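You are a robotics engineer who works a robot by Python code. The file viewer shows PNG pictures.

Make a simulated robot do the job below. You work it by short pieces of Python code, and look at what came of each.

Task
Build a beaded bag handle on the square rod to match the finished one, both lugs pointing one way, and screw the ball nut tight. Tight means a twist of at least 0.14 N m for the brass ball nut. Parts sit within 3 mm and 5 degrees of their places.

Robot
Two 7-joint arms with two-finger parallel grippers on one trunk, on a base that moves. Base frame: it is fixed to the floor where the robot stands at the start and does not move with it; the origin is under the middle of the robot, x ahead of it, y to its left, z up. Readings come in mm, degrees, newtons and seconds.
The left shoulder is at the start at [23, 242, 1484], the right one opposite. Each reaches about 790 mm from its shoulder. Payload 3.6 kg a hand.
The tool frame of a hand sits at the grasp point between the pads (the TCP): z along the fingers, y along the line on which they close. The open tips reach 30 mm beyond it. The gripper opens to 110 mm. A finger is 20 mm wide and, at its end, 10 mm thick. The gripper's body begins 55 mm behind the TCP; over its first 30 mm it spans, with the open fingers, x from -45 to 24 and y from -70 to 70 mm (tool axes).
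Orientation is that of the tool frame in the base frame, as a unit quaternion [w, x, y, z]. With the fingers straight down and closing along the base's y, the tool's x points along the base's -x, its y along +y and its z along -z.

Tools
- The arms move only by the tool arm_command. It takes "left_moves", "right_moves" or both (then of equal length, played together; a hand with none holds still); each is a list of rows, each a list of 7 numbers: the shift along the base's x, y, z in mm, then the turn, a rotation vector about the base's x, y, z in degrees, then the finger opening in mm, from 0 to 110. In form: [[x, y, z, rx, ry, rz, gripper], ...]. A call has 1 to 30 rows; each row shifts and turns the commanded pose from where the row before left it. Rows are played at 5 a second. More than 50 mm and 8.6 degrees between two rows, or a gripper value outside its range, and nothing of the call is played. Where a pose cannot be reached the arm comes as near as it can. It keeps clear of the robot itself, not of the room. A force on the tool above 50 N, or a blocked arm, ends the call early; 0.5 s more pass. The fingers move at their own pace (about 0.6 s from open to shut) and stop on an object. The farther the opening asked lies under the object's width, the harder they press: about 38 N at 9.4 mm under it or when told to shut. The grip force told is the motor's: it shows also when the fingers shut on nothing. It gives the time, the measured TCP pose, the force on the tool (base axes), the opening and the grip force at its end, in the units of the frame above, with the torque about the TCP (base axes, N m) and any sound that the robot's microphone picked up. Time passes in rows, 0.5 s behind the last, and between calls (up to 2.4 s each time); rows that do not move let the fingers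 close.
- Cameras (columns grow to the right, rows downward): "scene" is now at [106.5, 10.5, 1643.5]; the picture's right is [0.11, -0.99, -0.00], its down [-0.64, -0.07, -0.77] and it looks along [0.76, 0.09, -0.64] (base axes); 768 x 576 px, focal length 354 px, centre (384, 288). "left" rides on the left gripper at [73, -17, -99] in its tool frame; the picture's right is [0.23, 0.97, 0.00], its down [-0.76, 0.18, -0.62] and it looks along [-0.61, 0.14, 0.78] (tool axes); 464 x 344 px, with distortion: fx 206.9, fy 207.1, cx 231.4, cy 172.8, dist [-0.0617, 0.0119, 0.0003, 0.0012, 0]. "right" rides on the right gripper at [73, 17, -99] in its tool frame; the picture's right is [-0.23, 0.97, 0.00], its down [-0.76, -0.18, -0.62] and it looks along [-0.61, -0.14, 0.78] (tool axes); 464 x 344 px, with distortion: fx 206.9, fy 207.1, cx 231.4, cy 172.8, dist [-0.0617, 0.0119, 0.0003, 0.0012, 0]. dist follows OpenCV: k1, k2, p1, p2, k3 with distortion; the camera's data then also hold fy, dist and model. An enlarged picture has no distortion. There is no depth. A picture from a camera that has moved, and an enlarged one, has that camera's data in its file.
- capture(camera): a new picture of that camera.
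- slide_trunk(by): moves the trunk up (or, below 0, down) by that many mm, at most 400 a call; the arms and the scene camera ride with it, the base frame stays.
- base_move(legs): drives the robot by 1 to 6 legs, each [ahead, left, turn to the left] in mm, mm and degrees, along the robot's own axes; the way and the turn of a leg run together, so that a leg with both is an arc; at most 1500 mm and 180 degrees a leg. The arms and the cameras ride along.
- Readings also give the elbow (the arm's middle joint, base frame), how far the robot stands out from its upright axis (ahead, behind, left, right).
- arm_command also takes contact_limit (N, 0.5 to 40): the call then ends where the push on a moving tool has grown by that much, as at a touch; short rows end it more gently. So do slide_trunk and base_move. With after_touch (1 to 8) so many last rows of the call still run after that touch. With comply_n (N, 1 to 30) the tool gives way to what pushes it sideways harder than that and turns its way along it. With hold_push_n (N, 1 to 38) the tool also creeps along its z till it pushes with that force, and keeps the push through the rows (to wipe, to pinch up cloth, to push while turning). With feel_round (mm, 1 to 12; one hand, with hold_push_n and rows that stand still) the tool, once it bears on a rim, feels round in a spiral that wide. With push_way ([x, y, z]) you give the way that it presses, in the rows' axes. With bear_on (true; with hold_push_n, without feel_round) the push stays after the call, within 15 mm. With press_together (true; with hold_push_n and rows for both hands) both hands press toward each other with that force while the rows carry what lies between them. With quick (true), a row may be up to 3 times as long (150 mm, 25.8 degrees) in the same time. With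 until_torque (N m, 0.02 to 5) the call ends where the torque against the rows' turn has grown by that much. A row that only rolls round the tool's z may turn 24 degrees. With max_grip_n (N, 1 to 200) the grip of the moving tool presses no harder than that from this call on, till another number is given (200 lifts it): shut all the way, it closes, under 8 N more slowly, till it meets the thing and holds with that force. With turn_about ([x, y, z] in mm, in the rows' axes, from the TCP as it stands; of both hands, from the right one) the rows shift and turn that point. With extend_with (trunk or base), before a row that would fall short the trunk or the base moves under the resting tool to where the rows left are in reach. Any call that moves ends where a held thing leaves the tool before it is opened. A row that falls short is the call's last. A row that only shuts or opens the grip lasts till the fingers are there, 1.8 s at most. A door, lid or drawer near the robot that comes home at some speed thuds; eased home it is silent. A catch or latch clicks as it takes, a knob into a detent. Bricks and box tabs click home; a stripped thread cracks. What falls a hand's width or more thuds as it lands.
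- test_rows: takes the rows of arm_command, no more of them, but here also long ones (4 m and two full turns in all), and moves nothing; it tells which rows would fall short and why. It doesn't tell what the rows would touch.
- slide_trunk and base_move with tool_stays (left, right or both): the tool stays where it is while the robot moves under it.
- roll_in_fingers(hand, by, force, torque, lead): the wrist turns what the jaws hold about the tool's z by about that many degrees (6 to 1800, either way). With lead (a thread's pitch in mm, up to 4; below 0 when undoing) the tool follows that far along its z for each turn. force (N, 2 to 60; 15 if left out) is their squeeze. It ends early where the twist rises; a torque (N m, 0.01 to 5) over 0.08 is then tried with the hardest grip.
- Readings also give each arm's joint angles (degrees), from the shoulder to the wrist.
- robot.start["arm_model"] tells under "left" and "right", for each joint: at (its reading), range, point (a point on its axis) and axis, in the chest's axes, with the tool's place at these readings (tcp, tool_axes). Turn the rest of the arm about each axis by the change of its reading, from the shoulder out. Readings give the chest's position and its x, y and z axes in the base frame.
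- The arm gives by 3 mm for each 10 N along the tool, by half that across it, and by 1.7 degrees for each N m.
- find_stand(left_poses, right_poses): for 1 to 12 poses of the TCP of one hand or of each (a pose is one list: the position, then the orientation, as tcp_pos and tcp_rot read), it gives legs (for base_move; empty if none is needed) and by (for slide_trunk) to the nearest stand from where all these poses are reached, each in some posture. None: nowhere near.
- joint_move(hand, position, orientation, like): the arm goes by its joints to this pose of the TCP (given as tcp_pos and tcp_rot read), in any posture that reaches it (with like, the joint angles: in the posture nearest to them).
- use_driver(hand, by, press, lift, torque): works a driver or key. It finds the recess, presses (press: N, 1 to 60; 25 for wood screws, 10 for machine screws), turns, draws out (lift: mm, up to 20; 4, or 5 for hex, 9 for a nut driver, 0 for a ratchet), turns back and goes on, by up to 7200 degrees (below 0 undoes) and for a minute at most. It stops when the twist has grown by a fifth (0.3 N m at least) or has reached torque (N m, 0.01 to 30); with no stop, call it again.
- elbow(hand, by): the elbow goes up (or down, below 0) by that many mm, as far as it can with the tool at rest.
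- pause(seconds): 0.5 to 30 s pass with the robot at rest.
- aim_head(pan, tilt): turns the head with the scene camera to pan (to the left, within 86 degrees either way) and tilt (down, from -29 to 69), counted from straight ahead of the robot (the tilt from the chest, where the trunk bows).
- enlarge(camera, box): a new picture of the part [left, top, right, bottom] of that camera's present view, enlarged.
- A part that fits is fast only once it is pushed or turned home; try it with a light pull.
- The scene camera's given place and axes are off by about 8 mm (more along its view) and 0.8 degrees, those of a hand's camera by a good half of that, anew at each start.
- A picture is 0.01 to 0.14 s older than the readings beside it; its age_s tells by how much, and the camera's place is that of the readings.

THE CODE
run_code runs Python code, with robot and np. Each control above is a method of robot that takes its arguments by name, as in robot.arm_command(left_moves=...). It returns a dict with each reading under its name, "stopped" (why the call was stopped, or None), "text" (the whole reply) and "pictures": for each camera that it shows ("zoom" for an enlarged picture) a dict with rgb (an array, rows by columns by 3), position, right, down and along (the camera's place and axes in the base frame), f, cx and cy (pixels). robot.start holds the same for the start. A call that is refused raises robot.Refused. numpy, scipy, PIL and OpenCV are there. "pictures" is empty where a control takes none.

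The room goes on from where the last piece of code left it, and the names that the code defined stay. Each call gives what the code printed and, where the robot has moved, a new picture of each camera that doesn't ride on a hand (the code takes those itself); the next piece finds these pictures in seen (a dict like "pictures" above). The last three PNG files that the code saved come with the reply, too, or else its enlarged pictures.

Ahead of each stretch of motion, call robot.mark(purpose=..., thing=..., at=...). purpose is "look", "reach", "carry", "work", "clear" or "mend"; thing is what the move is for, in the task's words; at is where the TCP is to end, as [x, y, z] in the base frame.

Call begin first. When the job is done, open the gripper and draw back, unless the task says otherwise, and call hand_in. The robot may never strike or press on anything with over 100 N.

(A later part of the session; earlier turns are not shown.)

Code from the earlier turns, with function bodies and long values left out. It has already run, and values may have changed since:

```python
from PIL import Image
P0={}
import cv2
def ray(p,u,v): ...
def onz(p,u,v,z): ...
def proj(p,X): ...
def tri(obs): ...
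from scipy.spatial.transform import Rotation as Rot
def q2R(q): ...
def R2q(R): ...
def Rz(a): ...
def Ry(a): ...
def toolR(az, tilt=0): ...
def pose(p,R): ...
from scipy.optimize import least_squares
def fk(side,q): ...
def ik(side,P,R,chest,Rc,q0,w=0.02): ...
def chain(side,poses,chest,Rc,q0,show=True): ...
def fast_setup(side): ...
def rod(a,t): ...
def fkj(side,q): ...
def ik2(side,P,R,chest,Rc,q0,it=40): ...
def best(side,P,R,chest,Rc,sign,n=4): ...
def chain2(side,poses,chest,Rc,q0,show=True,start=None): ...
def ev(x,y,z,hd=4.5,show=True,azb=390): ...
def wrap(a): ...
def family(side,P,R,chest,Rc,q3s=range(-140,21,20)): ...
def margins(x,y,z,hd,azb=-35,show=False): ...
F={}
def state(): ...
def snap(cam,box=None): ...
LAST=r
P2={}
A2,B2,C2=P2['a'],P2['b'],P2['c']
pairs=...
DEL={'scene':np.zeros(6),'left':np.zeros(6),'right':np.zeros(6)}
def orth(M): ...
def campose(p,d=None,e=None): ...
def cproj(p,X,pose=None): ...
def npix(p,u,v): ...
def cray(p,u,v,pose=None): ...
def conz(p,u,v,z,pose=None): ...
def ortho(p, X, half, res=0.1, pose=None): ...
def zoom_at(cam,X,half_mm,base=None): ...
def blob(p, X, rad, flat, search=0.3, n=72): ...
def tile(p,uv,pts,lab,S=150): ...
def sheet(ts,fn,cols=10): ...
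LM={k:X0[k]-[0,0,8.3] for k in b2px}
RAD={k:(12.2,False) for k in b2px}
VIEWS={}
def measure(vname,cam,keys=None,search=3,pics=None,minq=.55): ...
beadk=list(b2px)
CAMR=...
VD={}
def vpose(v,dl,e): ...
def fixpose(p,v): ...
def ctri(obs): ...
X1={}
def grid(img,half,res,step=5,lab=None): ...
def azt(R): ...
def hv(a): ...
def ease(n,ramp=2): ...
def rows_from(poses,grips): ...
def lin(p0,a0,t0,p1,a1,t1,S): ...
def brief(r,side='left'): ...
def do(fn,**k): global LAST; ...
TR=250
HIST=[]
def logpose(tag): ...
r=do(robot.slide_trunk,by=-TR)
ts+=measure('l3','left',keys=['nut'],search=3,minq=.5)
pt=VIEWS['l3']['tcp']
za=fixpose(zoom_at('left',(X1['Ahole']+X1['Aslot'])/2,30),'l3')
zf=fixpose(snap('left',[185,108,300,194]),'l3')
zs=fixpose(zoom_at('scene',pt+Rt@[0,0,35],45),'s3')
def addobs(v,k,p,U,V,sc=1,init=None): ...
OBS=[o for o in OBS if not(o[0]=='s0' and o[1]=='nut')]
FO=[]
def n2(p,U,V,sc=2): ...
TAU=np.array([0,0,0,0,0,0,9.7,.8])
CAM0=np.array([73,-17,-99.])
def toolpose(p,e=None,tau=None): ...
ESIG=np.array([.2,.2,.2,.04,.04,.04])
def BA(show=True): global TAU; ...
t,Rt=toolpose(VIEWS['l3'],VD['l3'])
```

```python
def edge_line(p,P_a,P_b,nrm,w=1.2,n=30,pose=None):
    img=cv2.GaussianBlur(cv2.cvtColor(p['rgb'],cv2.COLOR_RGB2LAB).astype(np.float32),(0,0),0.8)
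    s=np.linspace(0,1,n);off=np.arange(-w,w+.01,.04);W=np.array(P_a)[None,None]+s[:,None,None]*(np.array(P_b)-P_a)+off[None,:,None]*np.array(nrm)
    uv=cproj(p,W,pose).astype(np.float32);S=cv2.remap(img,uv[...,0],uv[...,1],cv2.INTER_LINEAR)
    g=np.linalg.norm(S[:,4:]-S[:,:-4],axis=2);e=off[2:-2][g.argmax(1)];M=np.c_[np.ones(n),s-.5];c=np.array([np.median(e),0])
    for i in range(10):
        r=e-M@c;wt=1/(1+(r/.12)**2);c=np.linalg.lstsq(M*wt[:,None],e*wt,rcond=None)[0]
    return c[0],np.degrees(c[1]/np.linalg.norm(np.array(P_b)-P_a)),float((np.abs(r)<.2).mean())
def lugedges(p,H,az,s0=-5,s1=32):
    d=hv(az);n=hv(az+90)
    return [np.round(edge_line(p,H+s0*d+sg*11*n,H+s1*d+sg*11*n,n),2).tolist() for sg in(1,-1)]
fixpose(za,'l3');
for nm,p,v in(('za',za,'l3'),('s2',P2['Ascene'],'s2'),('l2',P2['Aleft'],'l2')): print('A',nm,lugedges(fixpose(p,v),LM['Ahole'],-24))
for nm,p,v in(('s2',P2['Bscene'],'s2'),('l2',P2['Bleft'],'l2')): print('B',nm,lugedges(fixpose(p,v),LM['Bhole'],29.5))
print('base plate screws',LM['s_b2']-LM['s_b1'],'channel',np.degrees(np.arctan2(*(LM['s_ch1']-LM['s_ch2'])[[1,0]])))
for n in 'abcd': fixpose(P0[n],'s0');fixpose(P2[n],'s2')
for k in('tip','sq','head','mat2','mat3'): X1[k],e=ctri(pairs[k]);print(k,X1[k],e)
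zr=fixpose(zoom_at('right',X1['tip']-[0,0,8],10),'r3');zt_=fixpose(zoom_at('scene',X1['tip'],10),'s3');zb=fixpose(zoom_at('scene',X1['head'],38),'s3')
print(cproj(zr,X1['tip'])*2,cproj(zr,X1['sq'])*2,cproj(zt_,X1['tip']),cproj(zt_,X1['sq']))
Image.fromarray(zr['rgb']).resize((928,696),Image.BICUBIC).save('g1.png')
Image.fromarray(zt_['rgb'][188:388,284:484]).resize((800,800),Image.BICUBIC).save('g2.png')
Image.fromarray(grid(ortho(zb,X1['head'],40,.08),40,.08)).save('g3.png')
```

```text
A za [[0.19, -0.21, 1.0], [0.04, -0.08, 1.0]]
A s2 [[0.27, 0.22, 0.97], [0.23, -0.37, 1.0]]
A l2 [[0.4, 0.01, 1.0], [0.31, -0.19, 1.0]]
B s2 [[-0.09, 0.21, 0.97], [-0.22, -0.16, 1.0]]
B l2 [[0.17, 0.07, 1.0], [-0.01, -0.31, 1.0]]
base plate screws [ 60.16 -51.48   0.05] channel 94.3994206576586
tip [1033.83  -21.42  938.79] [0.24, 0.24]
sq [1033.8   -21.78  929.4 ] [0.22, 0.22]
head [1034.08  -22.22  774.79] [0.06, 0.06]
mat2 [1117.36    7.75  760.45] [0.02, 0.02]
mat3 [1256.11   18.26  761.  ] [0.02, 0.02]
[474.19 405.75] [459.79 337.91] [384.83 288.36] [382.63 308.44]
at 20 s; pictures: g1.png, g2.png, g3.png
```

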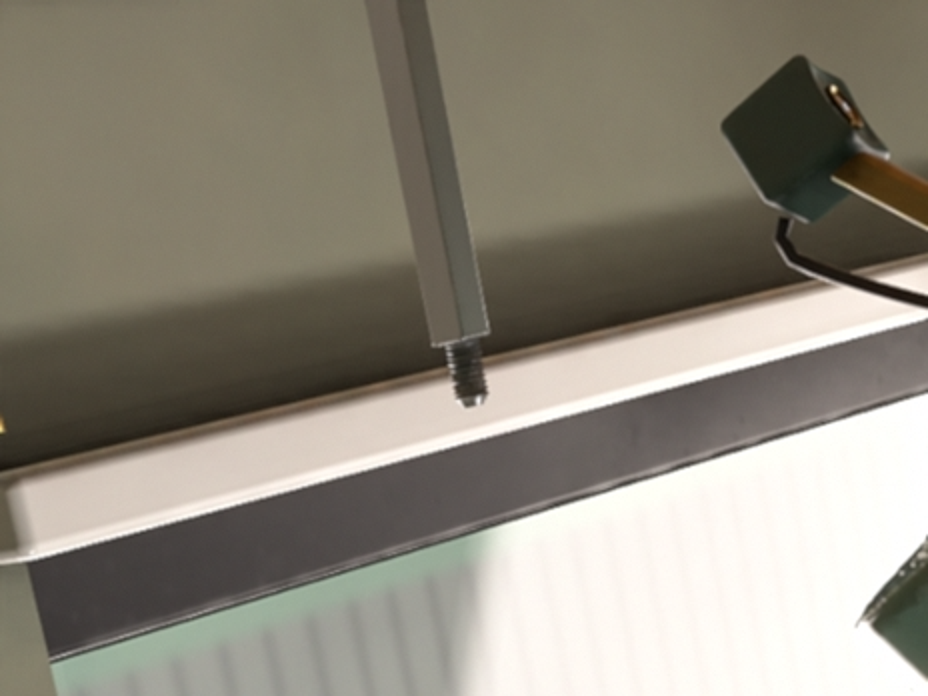

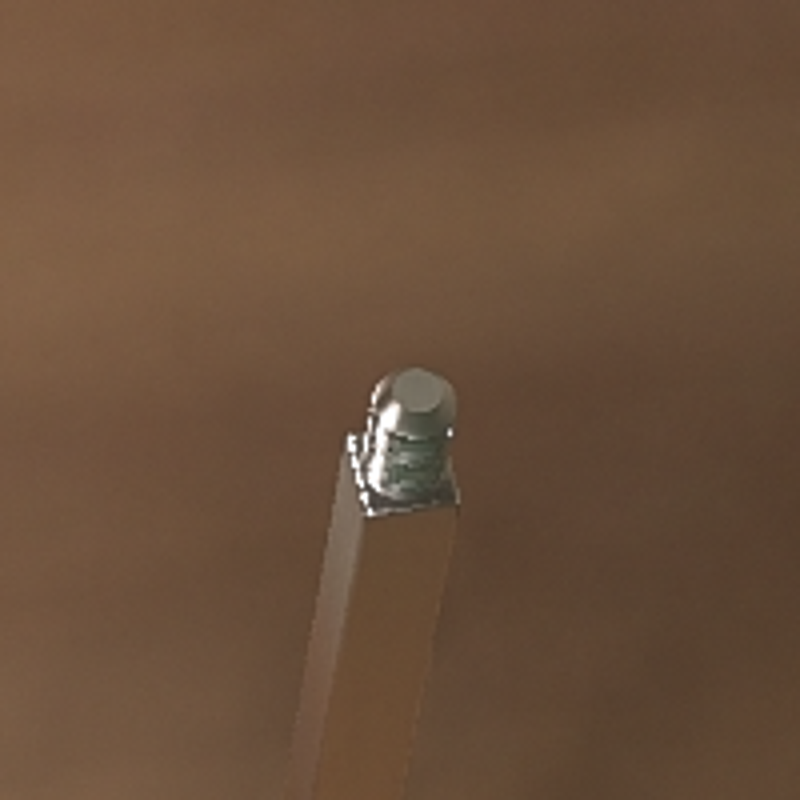

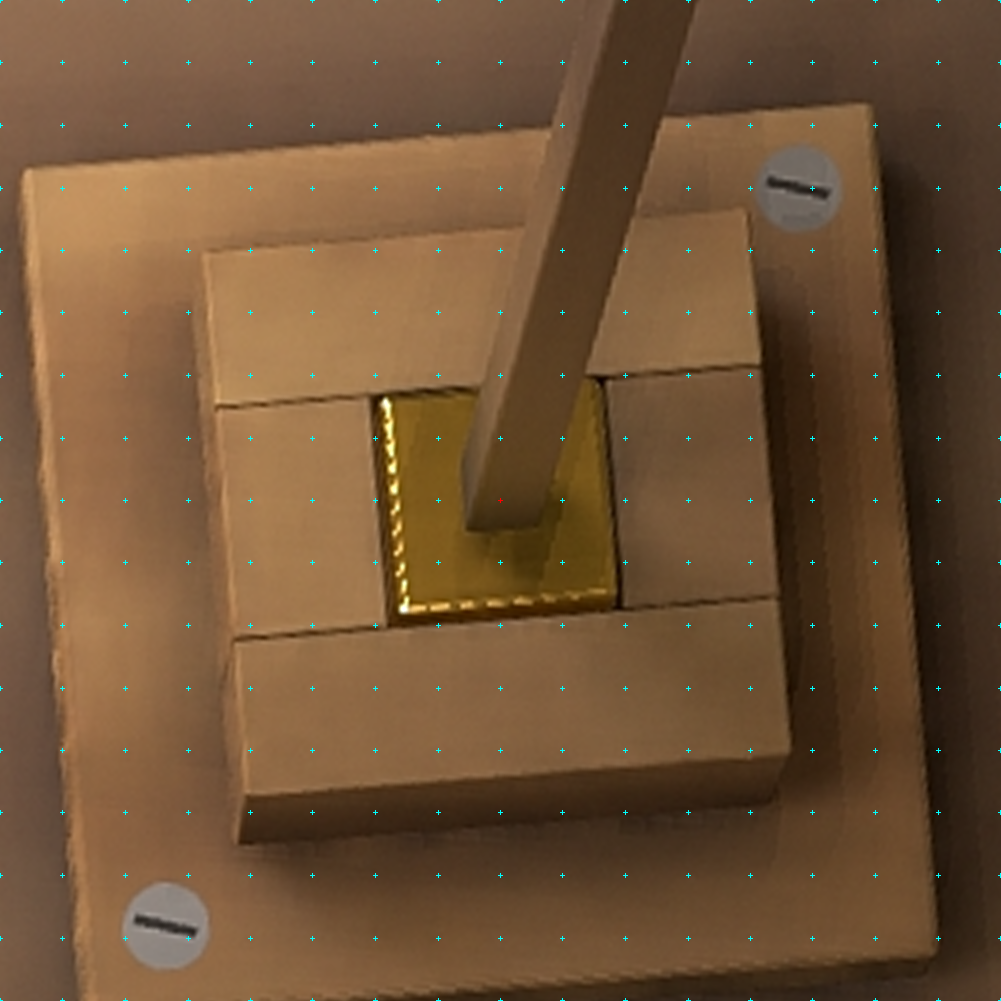

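```python
addobs('s3','tip',zt_,416/4+284-.37,389/4+188-.37,init=X1['tip']);addobs('r3','tip',zr,473,406,2);addobs('r2','tip',P2['tipr'],449,365,2)
addobs('s3','sq',zt_,405/4+284-.37,470/4+188-.37,init=X1['sq']);addobs('r3','sq',zr,460,339,2)
BA(False);print({k:LM[k] for k in('tip','sq','Ahole','s_b1','s_b2')},(LM['s_b1']+LM['s_b2'])/2,VD['r3'],VD['s3'])
def here():
    t,R=toolpose(snap('left'));return t,R
def rows_to(P,az,ti,grip,n=None,ramp=2,cur=None,vmax=40,wmax=7.5):
    t,R=here() if cur is None else cur;R1=toolR(az,ti);rv=Rot.from_matrix(R1@R.T).as_rotvec();P=np.array(P,float)
    if n is None:
        n=max(np.linalg.norm(P-t)/vmax,np.degrees(np.linalg.norm(rv))/wmax);n=int(np.ceil(n))+(ramp if n>.3 else 0);n=max(n,1)
    S=ease(n,ramp);return rows_from([(t+(P-t)*s,Rot.from_rotvec(rv*s).as_matrix()@R) for s in S],[grip]*n if np.isscalar(grip) else grip)
def showhere():
    t,R=here();print('   true tcp',t,'az/tilt/roll',np.round(azt(R),2));return t,R
ZT=LM['Ahole'][2]-5;Aaz=-24.1
gA=np.r_[(LM['Ahole']+.2*hv(Aaz+90)+33.1*hv(Aaz))[:2],ZT+.8+4.07+27.4];print(ZT,gA)
robot.mark(purpose='reach',thing='first lug',at=gA.tolist())
r=do(robot.arm_command,left_moves=rows_to(gA,Aaz,-24,34,n=5,ramp=1),contact_limit=4)
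t,Rt=showhere()
def upright(p,sc=2):
    im=Image.fromarray(p['rgb']);im=im.resize((im.width*sc,im.height*sc),Image.BICUBIC);return im
zf=snap('left',[185,100,300,186]);zr=fixpose(zoom_at('right',t+Rt@[0,0,30],30),'r3');zs=fixpose(zoom_at('scene',t+Rt@[0,0,30],30),'s3')
Image.fromarray(np.hstack([zf['rgb'],zr['rgb'][::-1,::-1]])).resize((1856,696),Image.BICUBIC).save('g3.png');Image.fromarray(zs['rgb']).save('g2.png')
```

```text
{'tip': array([1034.4 ,  -21.85,  938.75]), 'sq': array([1034.11,  -22.07,  929.48]), 'Ahole': array([950.75, 240.75, 763.54]), 's_b1': array([1004.22,    3.62,  763.18]), 's_b2': array([1064.36,  -47.99,  763.18])} [1034.29  -22.19  763.18] [ 0.04 -0.05  0.23  0.06 -0.01 -0.02] [ 0.09  0.02 -0.04 -0.   -0.03  0.01]
758.5443035837546 [981.05 227.42 790.81]
t 22.0 stop None | tcp [983.8, 227.4, 792.1] az/tilt/roll [-24.21 -24.1   -0.03] F [-0.3, -0.7, -0.4] M [-0.04, -0.01, 0.0] w 33.7 gf 0.1 q [52.6, 36.4, -84.5, 100.0, 106.5, -114.4, -97.3]
   ["left joints allow a turn about the tool's z of: [80.0, -280.0]"]
   true tcp [982.53 227.28 790.22] az/tilt/roll [-24.23 -24.06   0.01]
at 22 s; pictures: scene, g3.png, g2.png
```

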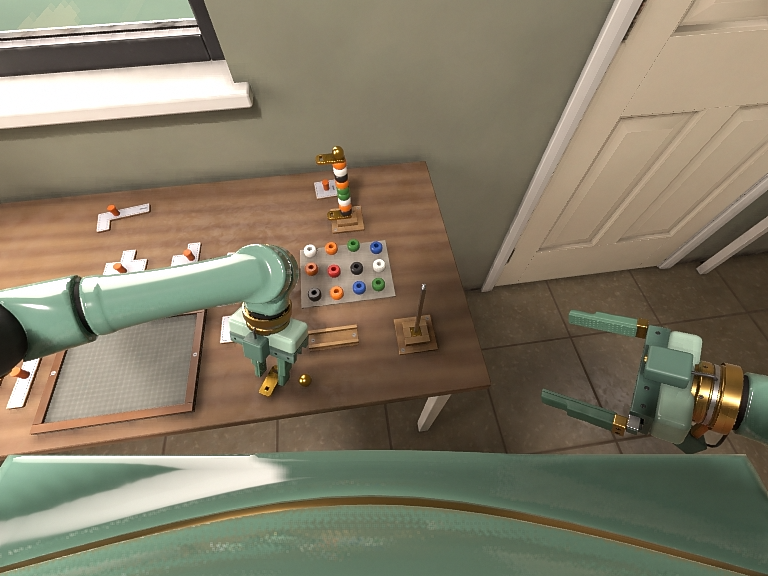

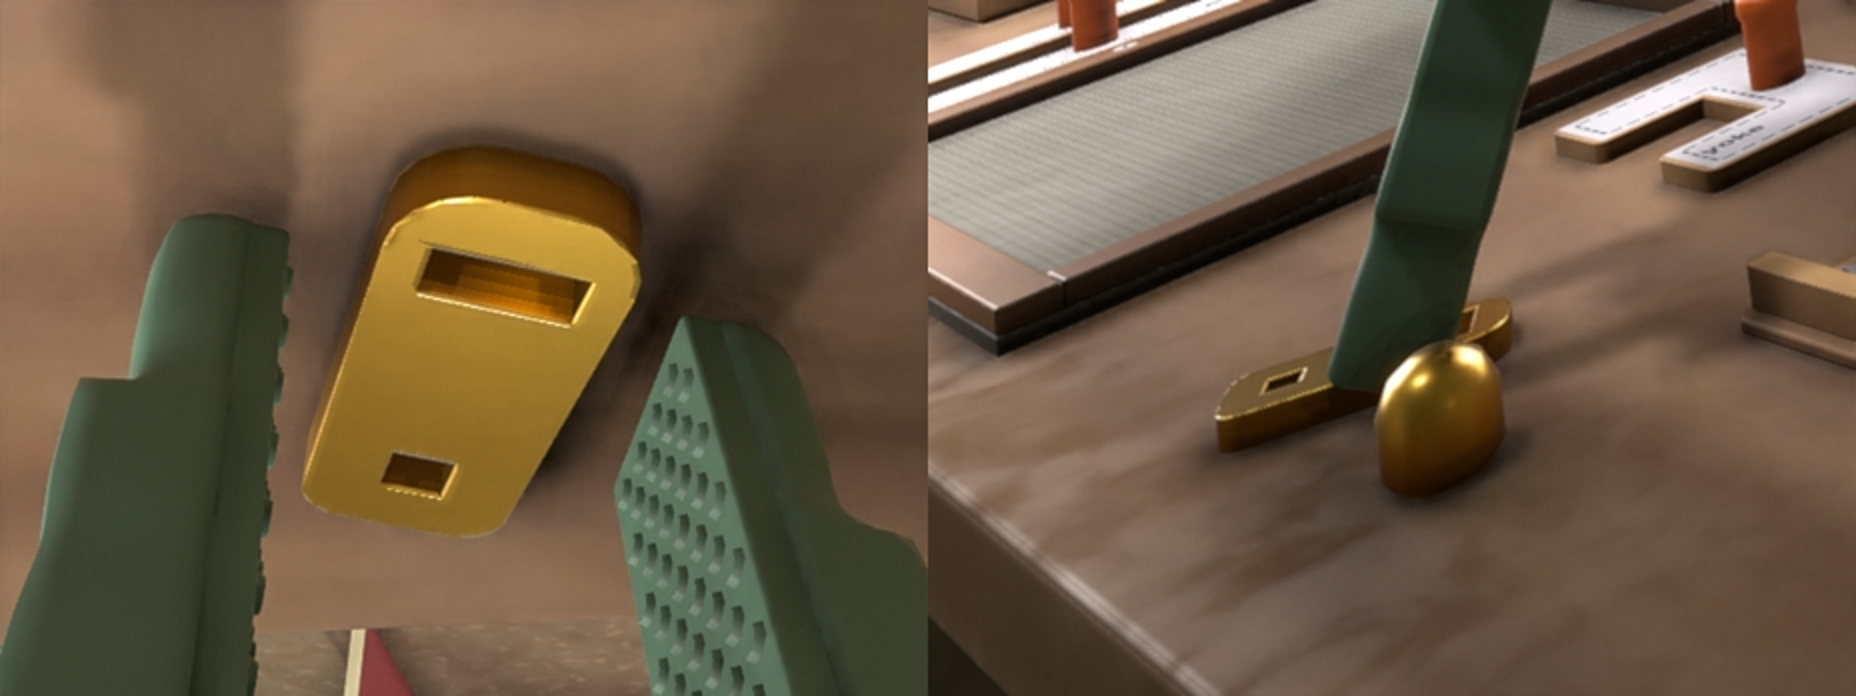

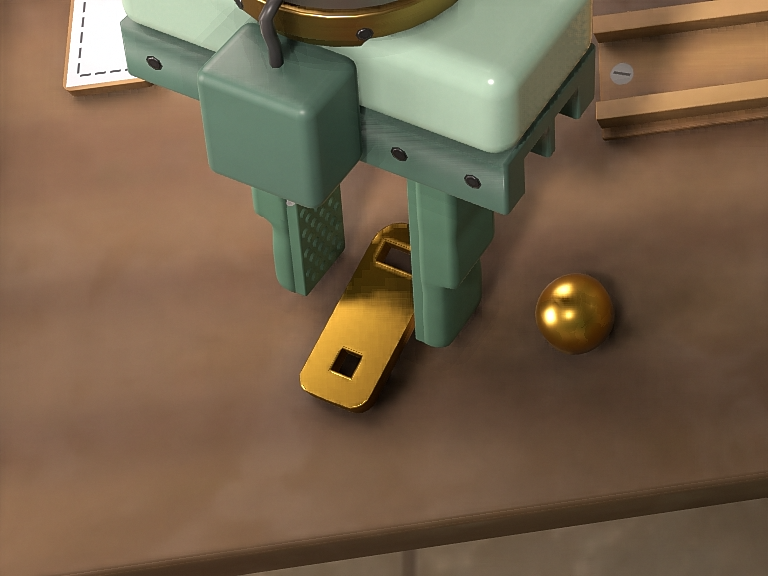

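```python
for p in(zr,zs): p.pop('Rfix');p.pop('ofix')
print(zs['position'],VIEWS['s3']['position'],zr['position'],VIEWS['r3']['position'])
VIEWS['l4']=zf
ts=measure('s4','scene',keys=[k for k in RAD if k!='nut'],search=1,minq=.6)+measure('r4','right',keys=['s_b1','s_b2'],search=1)
addobs('l4','Ahole',zf,420,475,2);addobs('l4','Aslot',zf,505,286,2);addobs('s4','Ahole',zs,346,362)
addobs('r4','Ahole',zr,927-(1285-928),695-381,2)
for sx,sy,U,V in((1,-1,344,247),(-1,-1,305,295),(-1,1,416,338)): FO.append(('s4','l4',sx,sy,33.7,npix(zs,U,V)))
for sx,sy,U,V in((1,-1,289,232),(1,1,684,317),(-1,1,614,492)): FO.append(('l4','l4',sx,sy,33.7,n2(zf,U,V)))
BA()
t,Rt=toolpose(zf,VD['l4']);print(t,azt(Rt),LM['Ahole'],'hole in tool',Rt.T@(LM['Ahole']-t),'lowest corner above table',(t+Rt@[10,0,30])[2]-(LM['Ahole'][2]-5))
```

```text
[ 790.3   53.  1365. ] [ 790.2   53.  1365.2] [ 825.  -290.3  929.2] [ 824.9 -290.4  929.6]
scene [ 2.28  6.32 -9.43  0.3  -0.18 -0.1 ] sd [0.95 0.81 0.85 0.06 0.08 0.06]
left [-8.56 -2.21 -2.21 -0.09  0.07  0.03] sd [0.39 0.46 0.47 0.08 0.08 0.07]
right [-3.24 -1.68 -7.67 -0.13  0.02 -0.37] sd [0.6  0.78 0.64 0.07 0.08 0.07]
tau [-0.19  0.24 -0.18  0.03  0.05  0.01  9.7   0.95]
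l2 12 rms 0.06 max 0.14 [ 0.09  0.02 -0.14  0.01 -0.02  0.  ]
l3 2 rms 0.29 max 0.44 [ 0.58 -0.3  -0.53 -0.01 -0.04 -0.01]
l4 2 rms 0.22 max 0.37 [-0.39  0.32  0.56  0.01  0.01  0.  ]
r2 12 rms 0.05 max 0.17 [-0.29  0.1  -0.23 -0.02  0.09  0.04]
r3 4 rms 0.11 max 0.24 [-0.    0.01  0.23  0.06 -0.01  0.  ]
r4 3 rms 0.25 max 0.58 [ 0.02 -0.14  0.13  0.03 -0.    0.  ]
s0 21 rms 0.13 max 0.30 [-0.5  -0.14  0.07  0.    0.01  0.02]
s2 22 rms 0.09 max 0.29 [-0.09 -0.01  0.04  0.    0.03 -0.01]
s3 21 rms 0.06 max 0.26 [ 0.02  0.01  0.03  0.   -0.01 -0.  ]
s4 18 rms 0.05 max 0.17 [ 0.11  0.   -0.09 -0.01 -0.02  0.01]
finger res [-0.11  0.05 -0.19 -0.12 -0.   -0.09 -0.13 -0.05 -0.24  0.28 -0.33  0.03
  0.05 -0.23  0.14  0.09 -0.02  0.02  0.05  0.42  0.28 -0.08  0.21 -0.02
 -0.1   0.06  0.22  0.02  0.08 -0.1   0.14 -0.17]
s_b1 [1004.      3.29  763.44] sd [0.3  0.37 0.41] k2 [1126.49  164.45  777.21]
[982.   227.97 790.96] (np.float64(-24.255779225930347), np.float64(-24.120139322003283), np.float64(0.013627416455406704)) [951.3  240.8  762.68] hole in tool [-18.79   0.91  39.4 ] lowest corner above table 1.8117322453103952
at 22 s; pictures: 204_zoom.png, 206_zoom.png, 207_zoom.png
```

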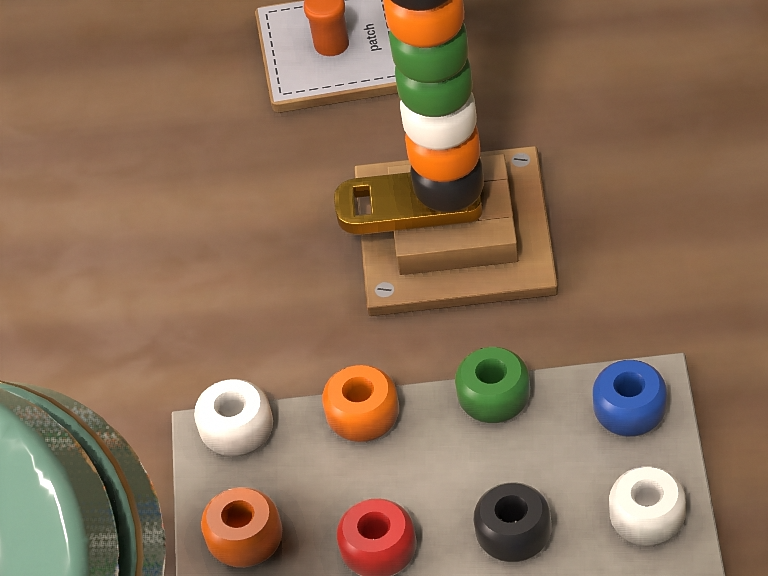

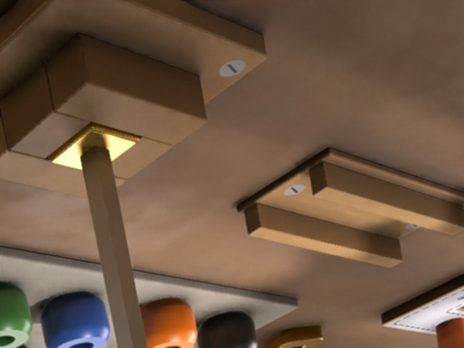

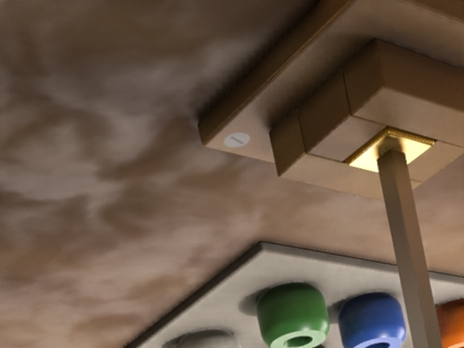

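```python
import inspect
ESH=np.array([.8,.8,.8,.08,.08,.08])
class _E:
    pass
def esig(v):
    cam=VIEWS[v].get('cam','scene')
    return ESH if cam!='scene' else np.array([.3,.3,.3,.04,.04,.04])*(2 if v=='s0' else 1)
def BA(show=True):
    global TAU
    vs=sorted({o[0] for o in OBS});ks=sorted({o[1] for o in OBS});cams=['scene','left','right']
    grp={v:([i for i,o in enumerate(OBS) if o[0]==v]) for v in vs}
    idx={v:np.array([ks.index(OBS[i][1]) for i in grp[v]]) for v in vs};mm={v:np.array([OBS[i][2] for i in grp[v]]) for v in vs}
    x0=np.r_[np.concatenate([DEL[c] for c in cams]),TAU,np.concatenate([VD.get(v,np.zeros(6)) for v in vs]),np.concatenate([LM[k] for k in ks])]
    sg={'scene':np.array([5,5,8,.6,.6,.6]),'left':np.array([5,5,5,.4,.4,.4]),'right':np.array([5,5,5,.4,.4,.4])}
    wk=np.array([1. if k.startswith('s_') else .5 for k in ks])
    def un(x): return {c:x[6*i:6*i+6] for i,c in enumerate(cams)},x[18:26],{v:x[26+6*i:32+6*i] for i,v in enumerate(vs)},x[26+6*len(vs):].reshape(-1,3)
    def f(x,det=False):
        D,T,E,L=un(x);out=[];dd={};PP={}
        for v in vs:
            cam=VIEWS[v].get('cam','scene');R,o=PP[v]=vpose(v,D[cam],E[v]);c=(L[idx[v]]-o)@R
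            r=(c[:,:2]/c[:,2:]-mm[v])*c[:,2:];dd[v]=r
            s=0.05+c[:,2:]*0.0001;r=r/s*wk[idx[v]][:,None];out.append((r/np.sqrt(.5+.5*np.sqrt(1+r*r/2.25))).ravel())
            out.append(E[v]/esig(v))
        for c in cams: out.append(D[c]/sg[c])
        out.append((T-[0,0,0,0,0,0,9.7,.8])/[.4,.4,.4,.1,.1,.1,.4,.4]);fr=[];TP={lv:toolpose(VIEWS[lv],E[lv],T) for lv in {o[1] for o in FO}}
        for v,lv,sx,sy,op,m in FO:
            t,Rt=TP[lv];R,o=PP[v];c=(t+Rt@np.array([sx*T[6],sy*(op/2+T[7]),30])-o)@R;fr.append((c[:2]/c[2]-m)*c[2])
        out.append(np.ravel(fr)/.2)
        bz=[L[i,2] for i,k in enumerate(ks) if k in beadk];out.append((np.array(bz)-np.mean(bz))/.1)
        for a,b in(('s_ch1','s_ch2'),('s_b1','s_b2'),('s_b1','s_m1'),('Ahole','Aslot'),('Ahole','Bhole'),('Ahole','Bslot')): out.append([(L[ks.index(a),2]-L[ks.index(b),2])/.1])
        if det: return dd,np.array(fr)
        return np.concatenate(out)
    s=least_squares(f,x0,max_nfev=25);D,T,E,L=un(s.x);DEL.update(D);VD.update(E);TAU=T
    for k,l in zip(ks,L):LM[k]=l.copy()
    dd,fr=f(s.x,True);sd=np.sqrt(np.diag(np.linalg.pinv(s.jac.T@s.jac)))
    if show:
        for i,c in enumerate(cams):print(c,D[c],'sd',sd[6*i:6*i+6])
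        print('tau',T)
        for v in vs:print(v,len(dd[v]),'rms %.2f max %.2f'%(np.sqrt((dd[v]**2).mean()),np.abs(dd[v]).max()),E[v])
        print('finger res',fr.ravel());print('s_b1',LM['s_b1'],'sd',sd[26+6*len(vs):].reshape(-1,3)[ks.index('s_b1')],'k2',LM['k2'])
BA()
print(toolpose(VIEWS['l3'],VD['l3'])[0])
t,Rt=toolpose(zf,VD['l4']);print(t,azt(Rt),LM['Ahole'],'hole in tool',Rt.T@(LM['Ahole']-t),'lowest corner above table',(t+Rt@[10,0,30])[2]-(LM['Ahole'][2]-5))
Image.fromarray(np.zeros((8,8,3),np.uint8)).save('x.png')
```

```text
scene [ 2.1   5.34 -9.15  0.22 -0.15 -0.02] sd [1.   0.93 1.   0.06 0.08 0.07]
left [-7.72 -1.81 -2.23 -0.08 -0.16  0.02] sd [0.48 0.51 0.48 0.1  0.11 0.08]
right [-2.76 -0.96 -7.76 -0.08 -0.05 -0.29] sd [0.82 0.99 0.86 0.09 0.09 0.08]
tau [-0.03  0.02 -0.01  0.01  0.02  0.02  9.7   0.93]
l2 12 rms 0.05 max 0.14 [ 0.26  0.2  -1.18  0.04 -0.    0.01]
l3 2 rms 0.04 max 0.08 [ 1.11 -0.34 -0.42  0.01 -0.02 -0.05]
l4 2 rms 0.04 max 0.05 [-0.14  0.44  1.33  0.01  0.    0.01]
r2 12 rms 0.02 max 0.06 [-1.03  0.38 -0.75 -0.05  0.06  0.06]
r3 4 rms 0.02 max 0.04 [-0.07 -0.12  0.69  0.04 -0.    0.01]
r4 3 rms 0.04 max 0.08 [ 0.12 -0.43  0.49  0.04  0.02  0.02]
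s0 21 rms 0.09 max 0.23 [-0.29  0.02  0.07  0.01 -0.03  0.02]
s2 22 rms 0.07 max 0.24 [-0.06 -0.01 -0.03 -0.    0.02 -0.02]
s3 21 rms 0.04 max 0.20 [-0.01 -0.03  0.04  0.   -0.    0.  ]
s4 18 rms 0.04 max 0.14 [ 0.11  0.02 -0.05 -0.   -0.01  0.01]
finger res [-0.1   0.06 -0.14 -0.14  0.05 -0.1  -0.06 -0.03 -0.12  0.27 -0.2   0.02
  0.17 -0.27  0.1   0.08 -0.07 -0.    0.03  0.41  0.14 -0.06  0.08  0.03
 -0.19  0.07  0.17  0.    0.02 -0.12  0.12 -0.18]
s_b1 [1003.76    3.43  764.05] sd [0.5  0.55 0.59] k2 [1126.36  164.17  777.64]
[981.41 225.01 836.1 ]
[982.05 227.9  792.02] (np.float64(-24.25047805355246), np.float64(-24.138166150054968), np.float64(0.03621889016607326)) [951.39 240.74 763.5 ] hole in tool [-18.66   0.87  39.61] lowest corner above table 2.052376945613446
at 22 s; pictures: x.png
```

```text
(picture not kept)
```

```python
r=do(robot.arm_command,left_moves=[[-.35,-.8,-1.4,0,0,0,30],[0,0,0,0,0,0,0]],max_grip_n=28)
t,Rt=showhere()
zf=snap('left',[185,100,300,186]);zr=zoom_at('right',t+Rt@[0,0,30],30);zs=zoom_at('scene',t+Rt@[0,0,30],30)
Image.fromarray(np.hstack([zf['rgb'],zr['rgb'][::-1,::-1]])).resize((1856,696),Image.BICUBIC).save('g3.png');Image.fromarray(zs['rgb']).save('g2.png')
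```

```text
t 22.7 stop None | tcp [983.1, 224.9, 791.3] az/tilt/roll [-24.24 -24.01  -0.16] F [0.3, 1.4, 3.5] M [0.01, 0.04, 0.01] w 21.0 gf 22.1 q [52.6, 36.2, -84.5, 99.8, 106.4, -114.4, -97.2]
   ["left joints allow a turn about the tool's z of: [80.0, -280.0]"]
   true tcp [982.44 227.18 790.8 ] az/tilt/roll [-24.27 -24.03  -0.3 ]
at 23 s; pictures: scene, g3.png, g2.png
```

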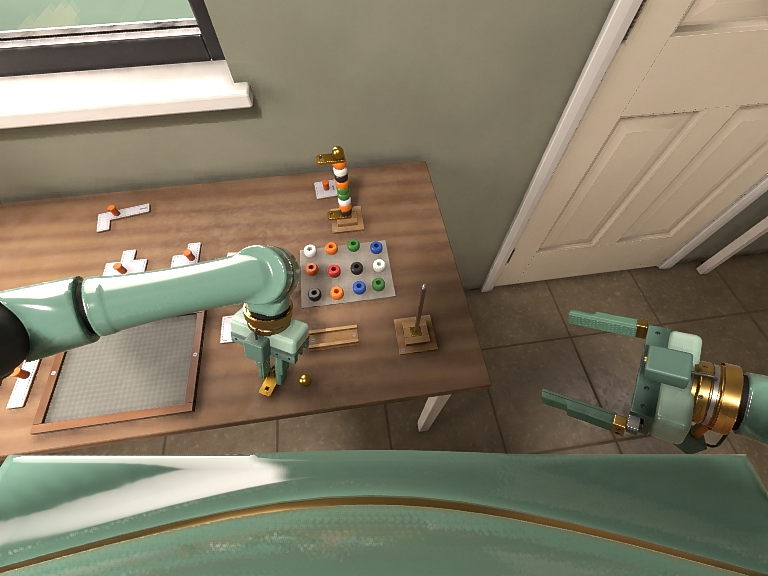

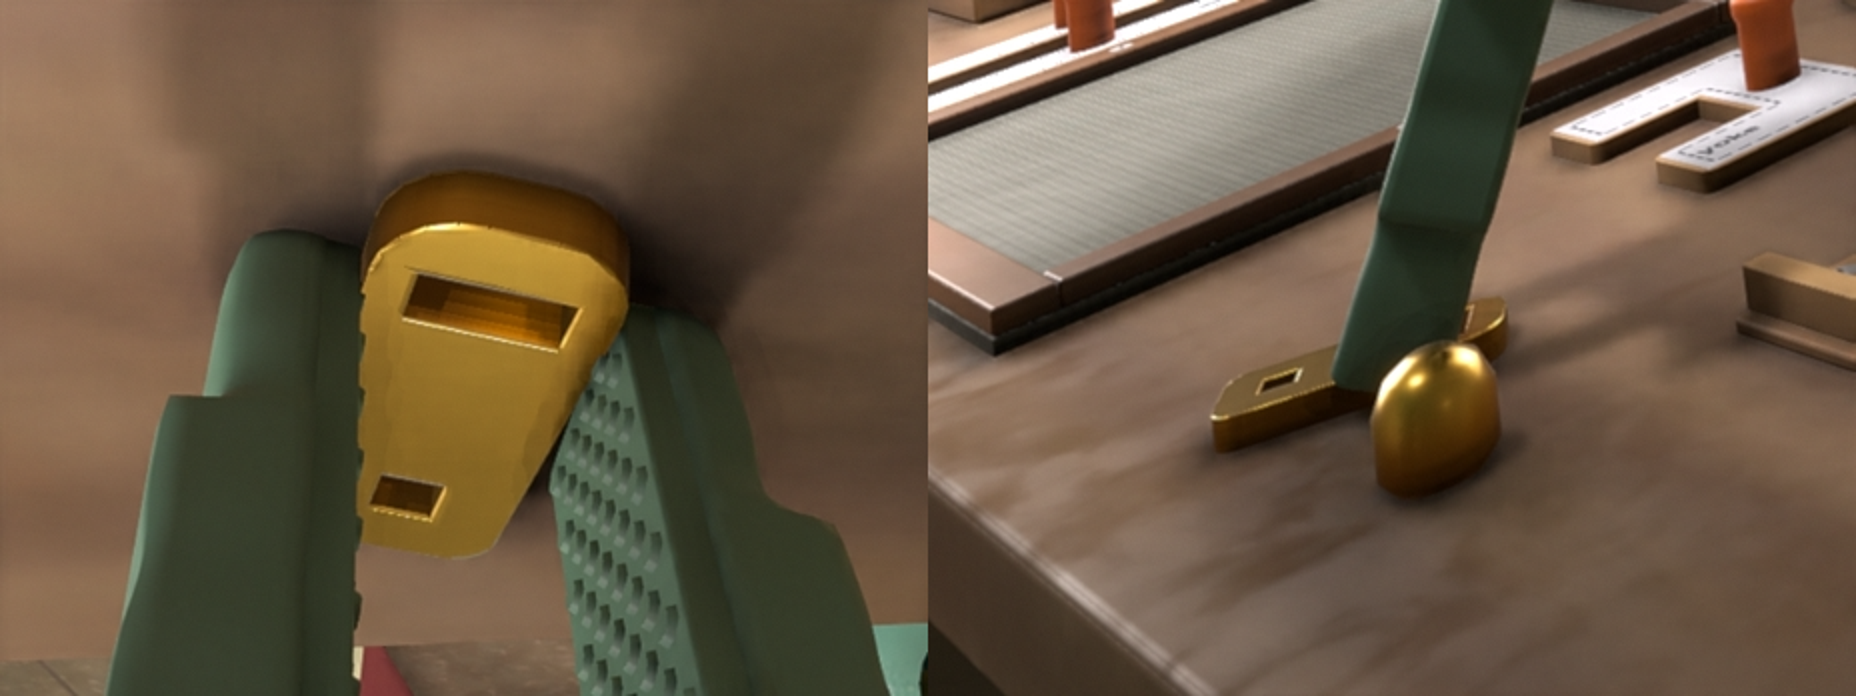

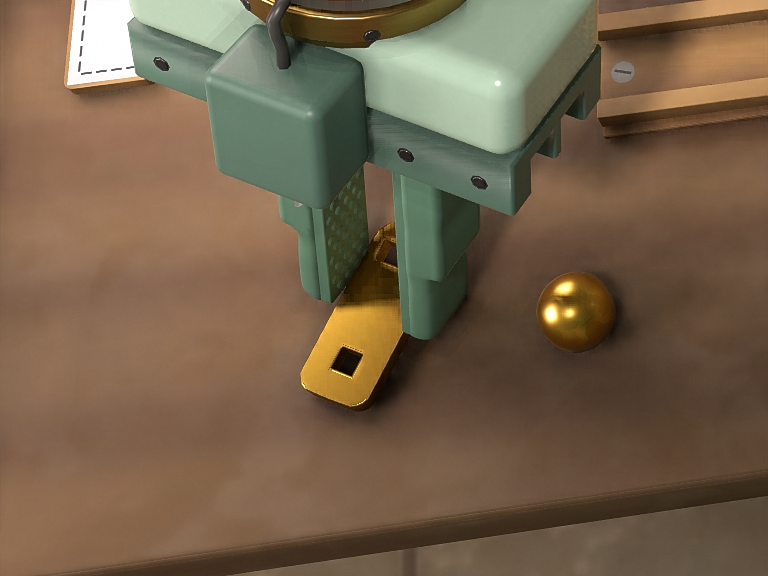

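```python
def cam_in_tool():
    Rt_=Rot.from_rotvec(np.radians(TAU[3:6])).as_matrix().T@CAMR  # given cam axes in tool
    d=DEL['left'];return Rt_@Rot.from_rotvec(np.radians(d[3:])).as_matrix(), CAM0+TAU[:3]+Rt_@d[:3]
CIT=cam_in_tool();print(CIT[1])
# lug lying flat: hole and slot are 32 mm apart on a level plane
Rg=toolR(-24.25,-24.1);pose=(Rg@CIT[0],Rg@CIT[1])
for z in(-27,-27.5,-28):
    h=conz(zf,407/2-.25,498/2-.25,z,pose);s_=conz(zf,488/2-.25,311/2-.25,z,pose);print(z,Rg.T@h,np.linalg.norm(h-s_),np.degrees(np.arctan2(*(s_-h)[[1,0]])))
HT=Rg.T@conz(zf,407/2-.25,498/2-.25,-27.3,pose)
ZFA=zf
ROD=(LM['s_b1']+LM['s_b2'])/2;ZTIP=LM['tip'][2];print(ROD,LM['tip'],LM['sq'])
def bez(P,s):
    P=[np.array(p,float) for p in P]
    while len(P)>1:P=[a+(b-a)*s for a,b in zip(P[:-1],P[1:])]
    return P[0]
def curve(ctrl,a0,t0,a1,t1,n,ramp=2,r0=.0,r1=1.):
    ss=np.linspace(0,1,200);pts=np.array([bez(ctrl,s) for s in ss]);L=np.r_[0,np.cumsum(np.linalg.norm(np.diff(pts,axis=0),axis=1))];L/=L[-1]
    S=ease(n,ramp);out=[]
    for s in S:
        u=np.clip((s-r0)/(r1-r0),0,1)
        out.append((bez(ctrl,np.interp(s,L,ss)),toolR(a0+(a1-a0)*u,t0+(t1-t0)*u)))
    return out
RAZ=94.43
p0=np.array([981.7,227.1,790.6]);R1=toolR(RAZ,-24.1);p1=np.r_[LM['tip'][:2],ZTIP+11]-R1@HT
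path=curve([p0,p0+[0,0,170],p1+[0,110,25],p1+[0,0,22],p1],-24.25,-24.1,RAZ,-24.1,22,2,.04,.96)
for t,R in path[-9:]: print(t+R@HT,np.round(azt(R)[0]))
rows=rows_from(path,[0]*22);print(np.linalg.norm(np.array(rows)[:,3:6],axis=1).max(),robot.test_rows(left_moves=rows)['text'])
robot.mark(purpose='carry',thing='first lug',at=(p1-[0,0,170]).tolist())
r=do(robot.arm_command,left_moves=rows);CUR=path[-1];print(CUR[0]);t,Rt=showhere()
def trio(X,half=22,box=[185,60,335,172]):
    zf=snap('left',[185,100,300,186]);zr=zoom_at('right',X,half);zs=zoom_at('scene',X,half)
    Image.fromarray(np.hstack([zf['rgb'],zr['rgb'][::-1,::-1]])).resize((1856,696),Image.BICUBIC).save('g3.png');Image.fromarray(zs['rgb'][138:438,184:584]).resize((1200,900),Image.BICUBIC).save('g2.png')
    return zf,zr,zs
zf,zr,zs=trio(LM['tip']+[0,8,6]);snap('left');Image.fromarray(snap('left')['rgb']).resize((928,688),Image.BICUBIC).save('g1.png')
```

```text
[ 73.94 -25.13 -99.62]
-27 [-21.46   0.24  39.18] 32.67651846512563 -23.615514132831397
-27.5 [-22.01   0.38  39.97] 32.86271015374385 -23.6155141328314
-28 [-22.55   0.53  40.76] 33.048901842362056 -23.6155141328314
[1033.72  -22.44  764.06] [1034.04  -22.33  939.73] [1033.87  -22.48  930.49]
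[993.63  97.14 947.32] 54.0
[1000.66   79.21  953.59] 61.0
[1007.64   61.12  958.41] 67.0
[1014.46   43.02  961.77] 74.0
[1021.     25.07  963.56] 80.0
[1027.13    7.41  963.54] 87.0
[1032.68   -9.62  960.84] 93.0
[1034.    -19.85  955.78] 94.0
[1034.04  -22.33  950.73] 94.0
6.4500000000000135 every row is in reach
t 24.7 stop stopped in row 8 (left hand): the held thing left the tool; the commanded pose is now the measured one | tcp [988.0, 211.9, 879.5] az/tilt/roll [  4.45 -24.04  -0.01] F [-0.4, 0.2, -0.1] M [-0.01, 0.0, -0.01] w 0.0 gf 1.9 q [61.8, 43.8, -82.3, 111.5, 119.5, -109.4, -70.1]
   ["left joints allow a turn about the tool's z of: [130.0, -270.0]", 'stopped in row 8 (left hand): the held thing left the tool; the commanded pose is now the measured one']
[1030.93   13.62  978.03]
   true tcp [987.98 213.78 879.19] az/tilt/roll [  4.31 -23.97   0.04]
at 25 s; pictures: scene, g3.png, g2.png, g1.png
```

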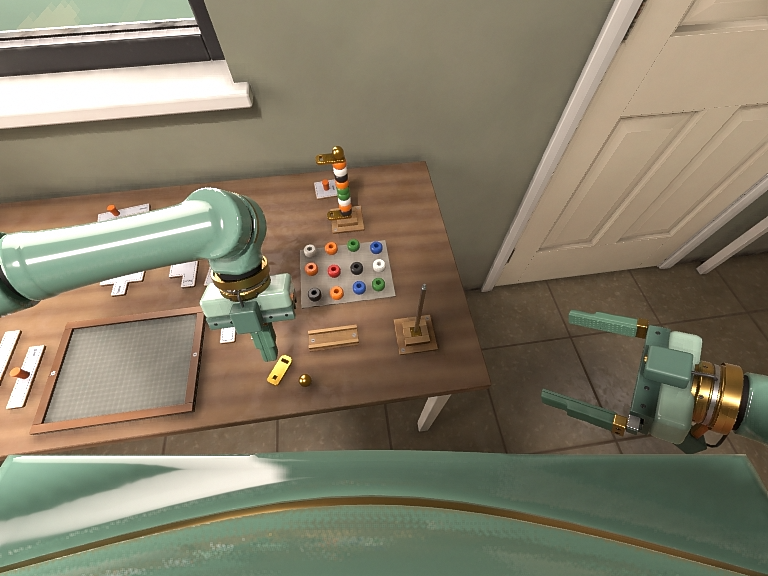

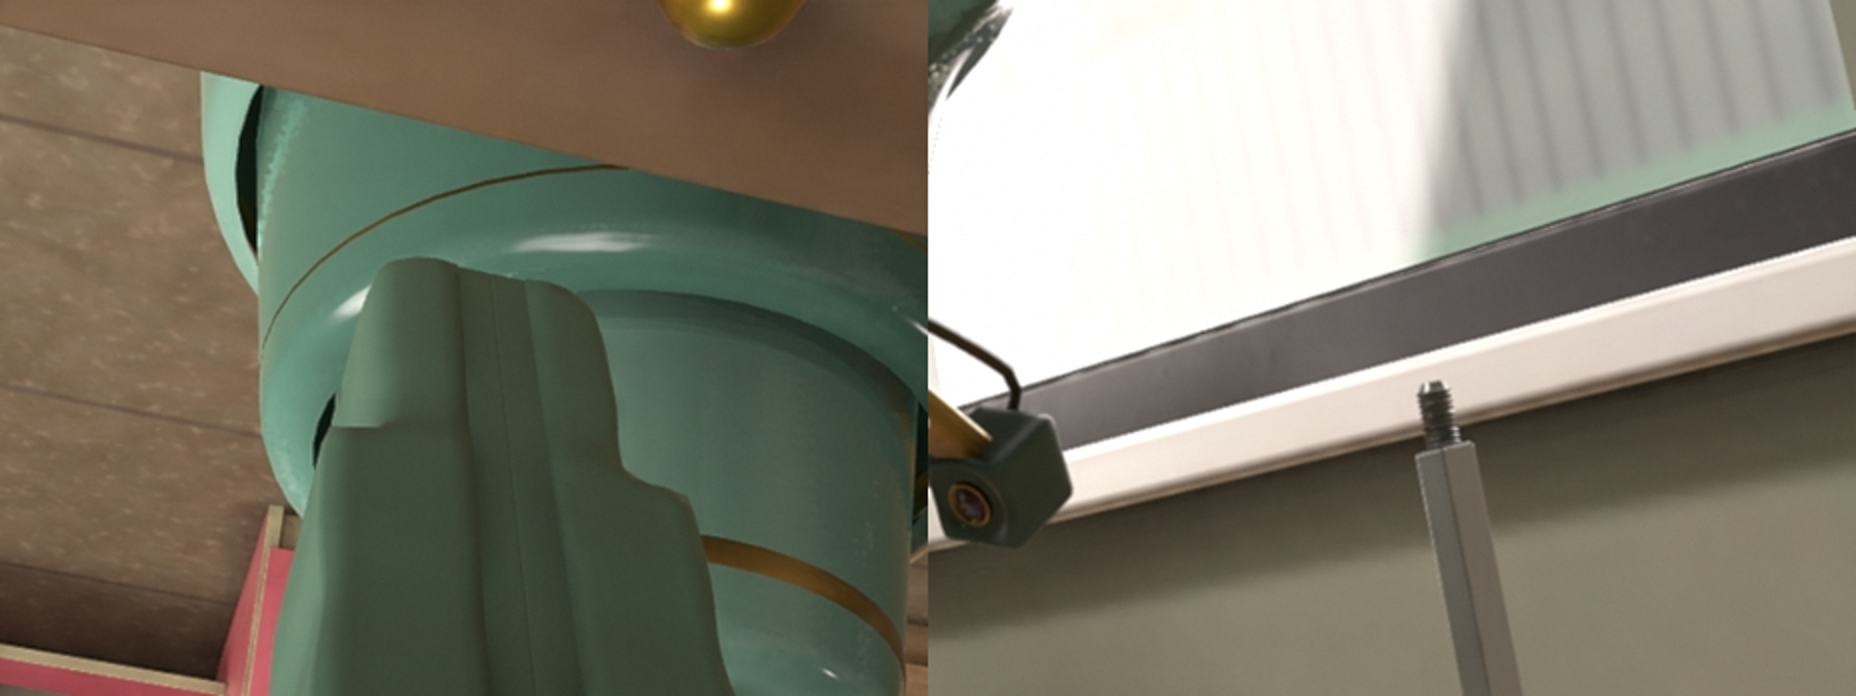

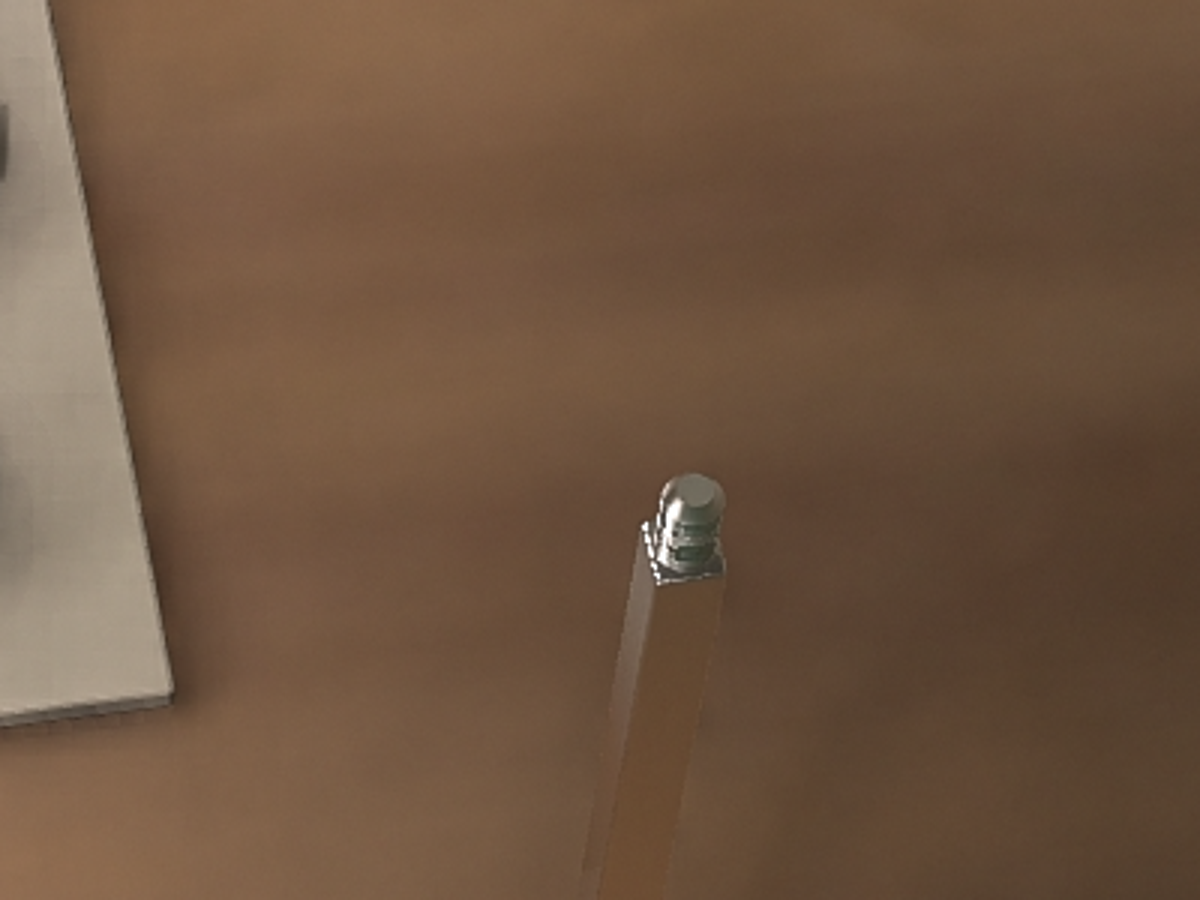

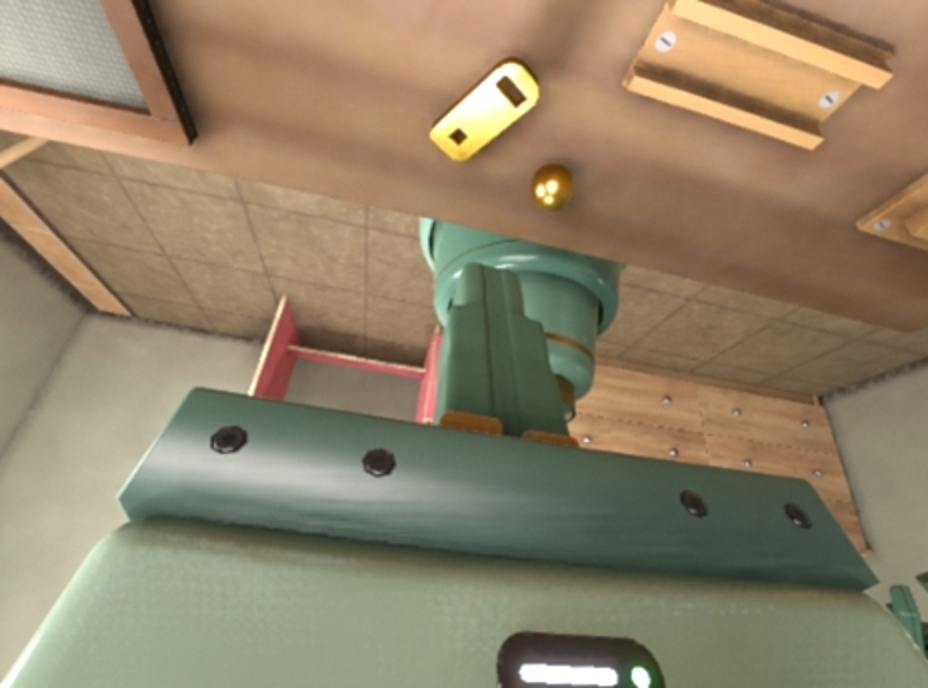

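```python
for p in (): pass
ts=measure('s5','scene',keys=[k for k in RAD if k!='nut'],search=1,minq=.6)+measure('l5','left',keys=['s_ch1','s_ch2','s_b1','nut'],search=2)
sheet(ts,'m1.png');BA(False);print(VD['l5'],toolpose(VIEWS['l5'],VD['l5'])[0],LM['nut'])
ZL=LM['Bhole'][2];X=np.array([980,220,ZL]);ims=[]
P5={}
for cam,v in(('scene','s5'),('left','l5')):
    p=fixpose(zoom_at(cam,X,40),v);P5[cam]=p;ims.append(grid(ortho(p,X,40,.1),40,.1,lab=f'{cam} {X}'))
Image.fromarray(np.hstack(ims)).save('o1.png')
zr=zoom_at('right',X,30);Image.fromarray(zr['rgb'][::-1,::-1]).resize((928,696),Image.BICUBIC).save('g1.png')
```

```text
[-0.36 -0.87 -0.79  0.02  0.    0.01] [987.58 212.79 878.35] [960.46 176.41 765.69]
at 25 s; pictures: m1.png, o1.png, g1.png
```

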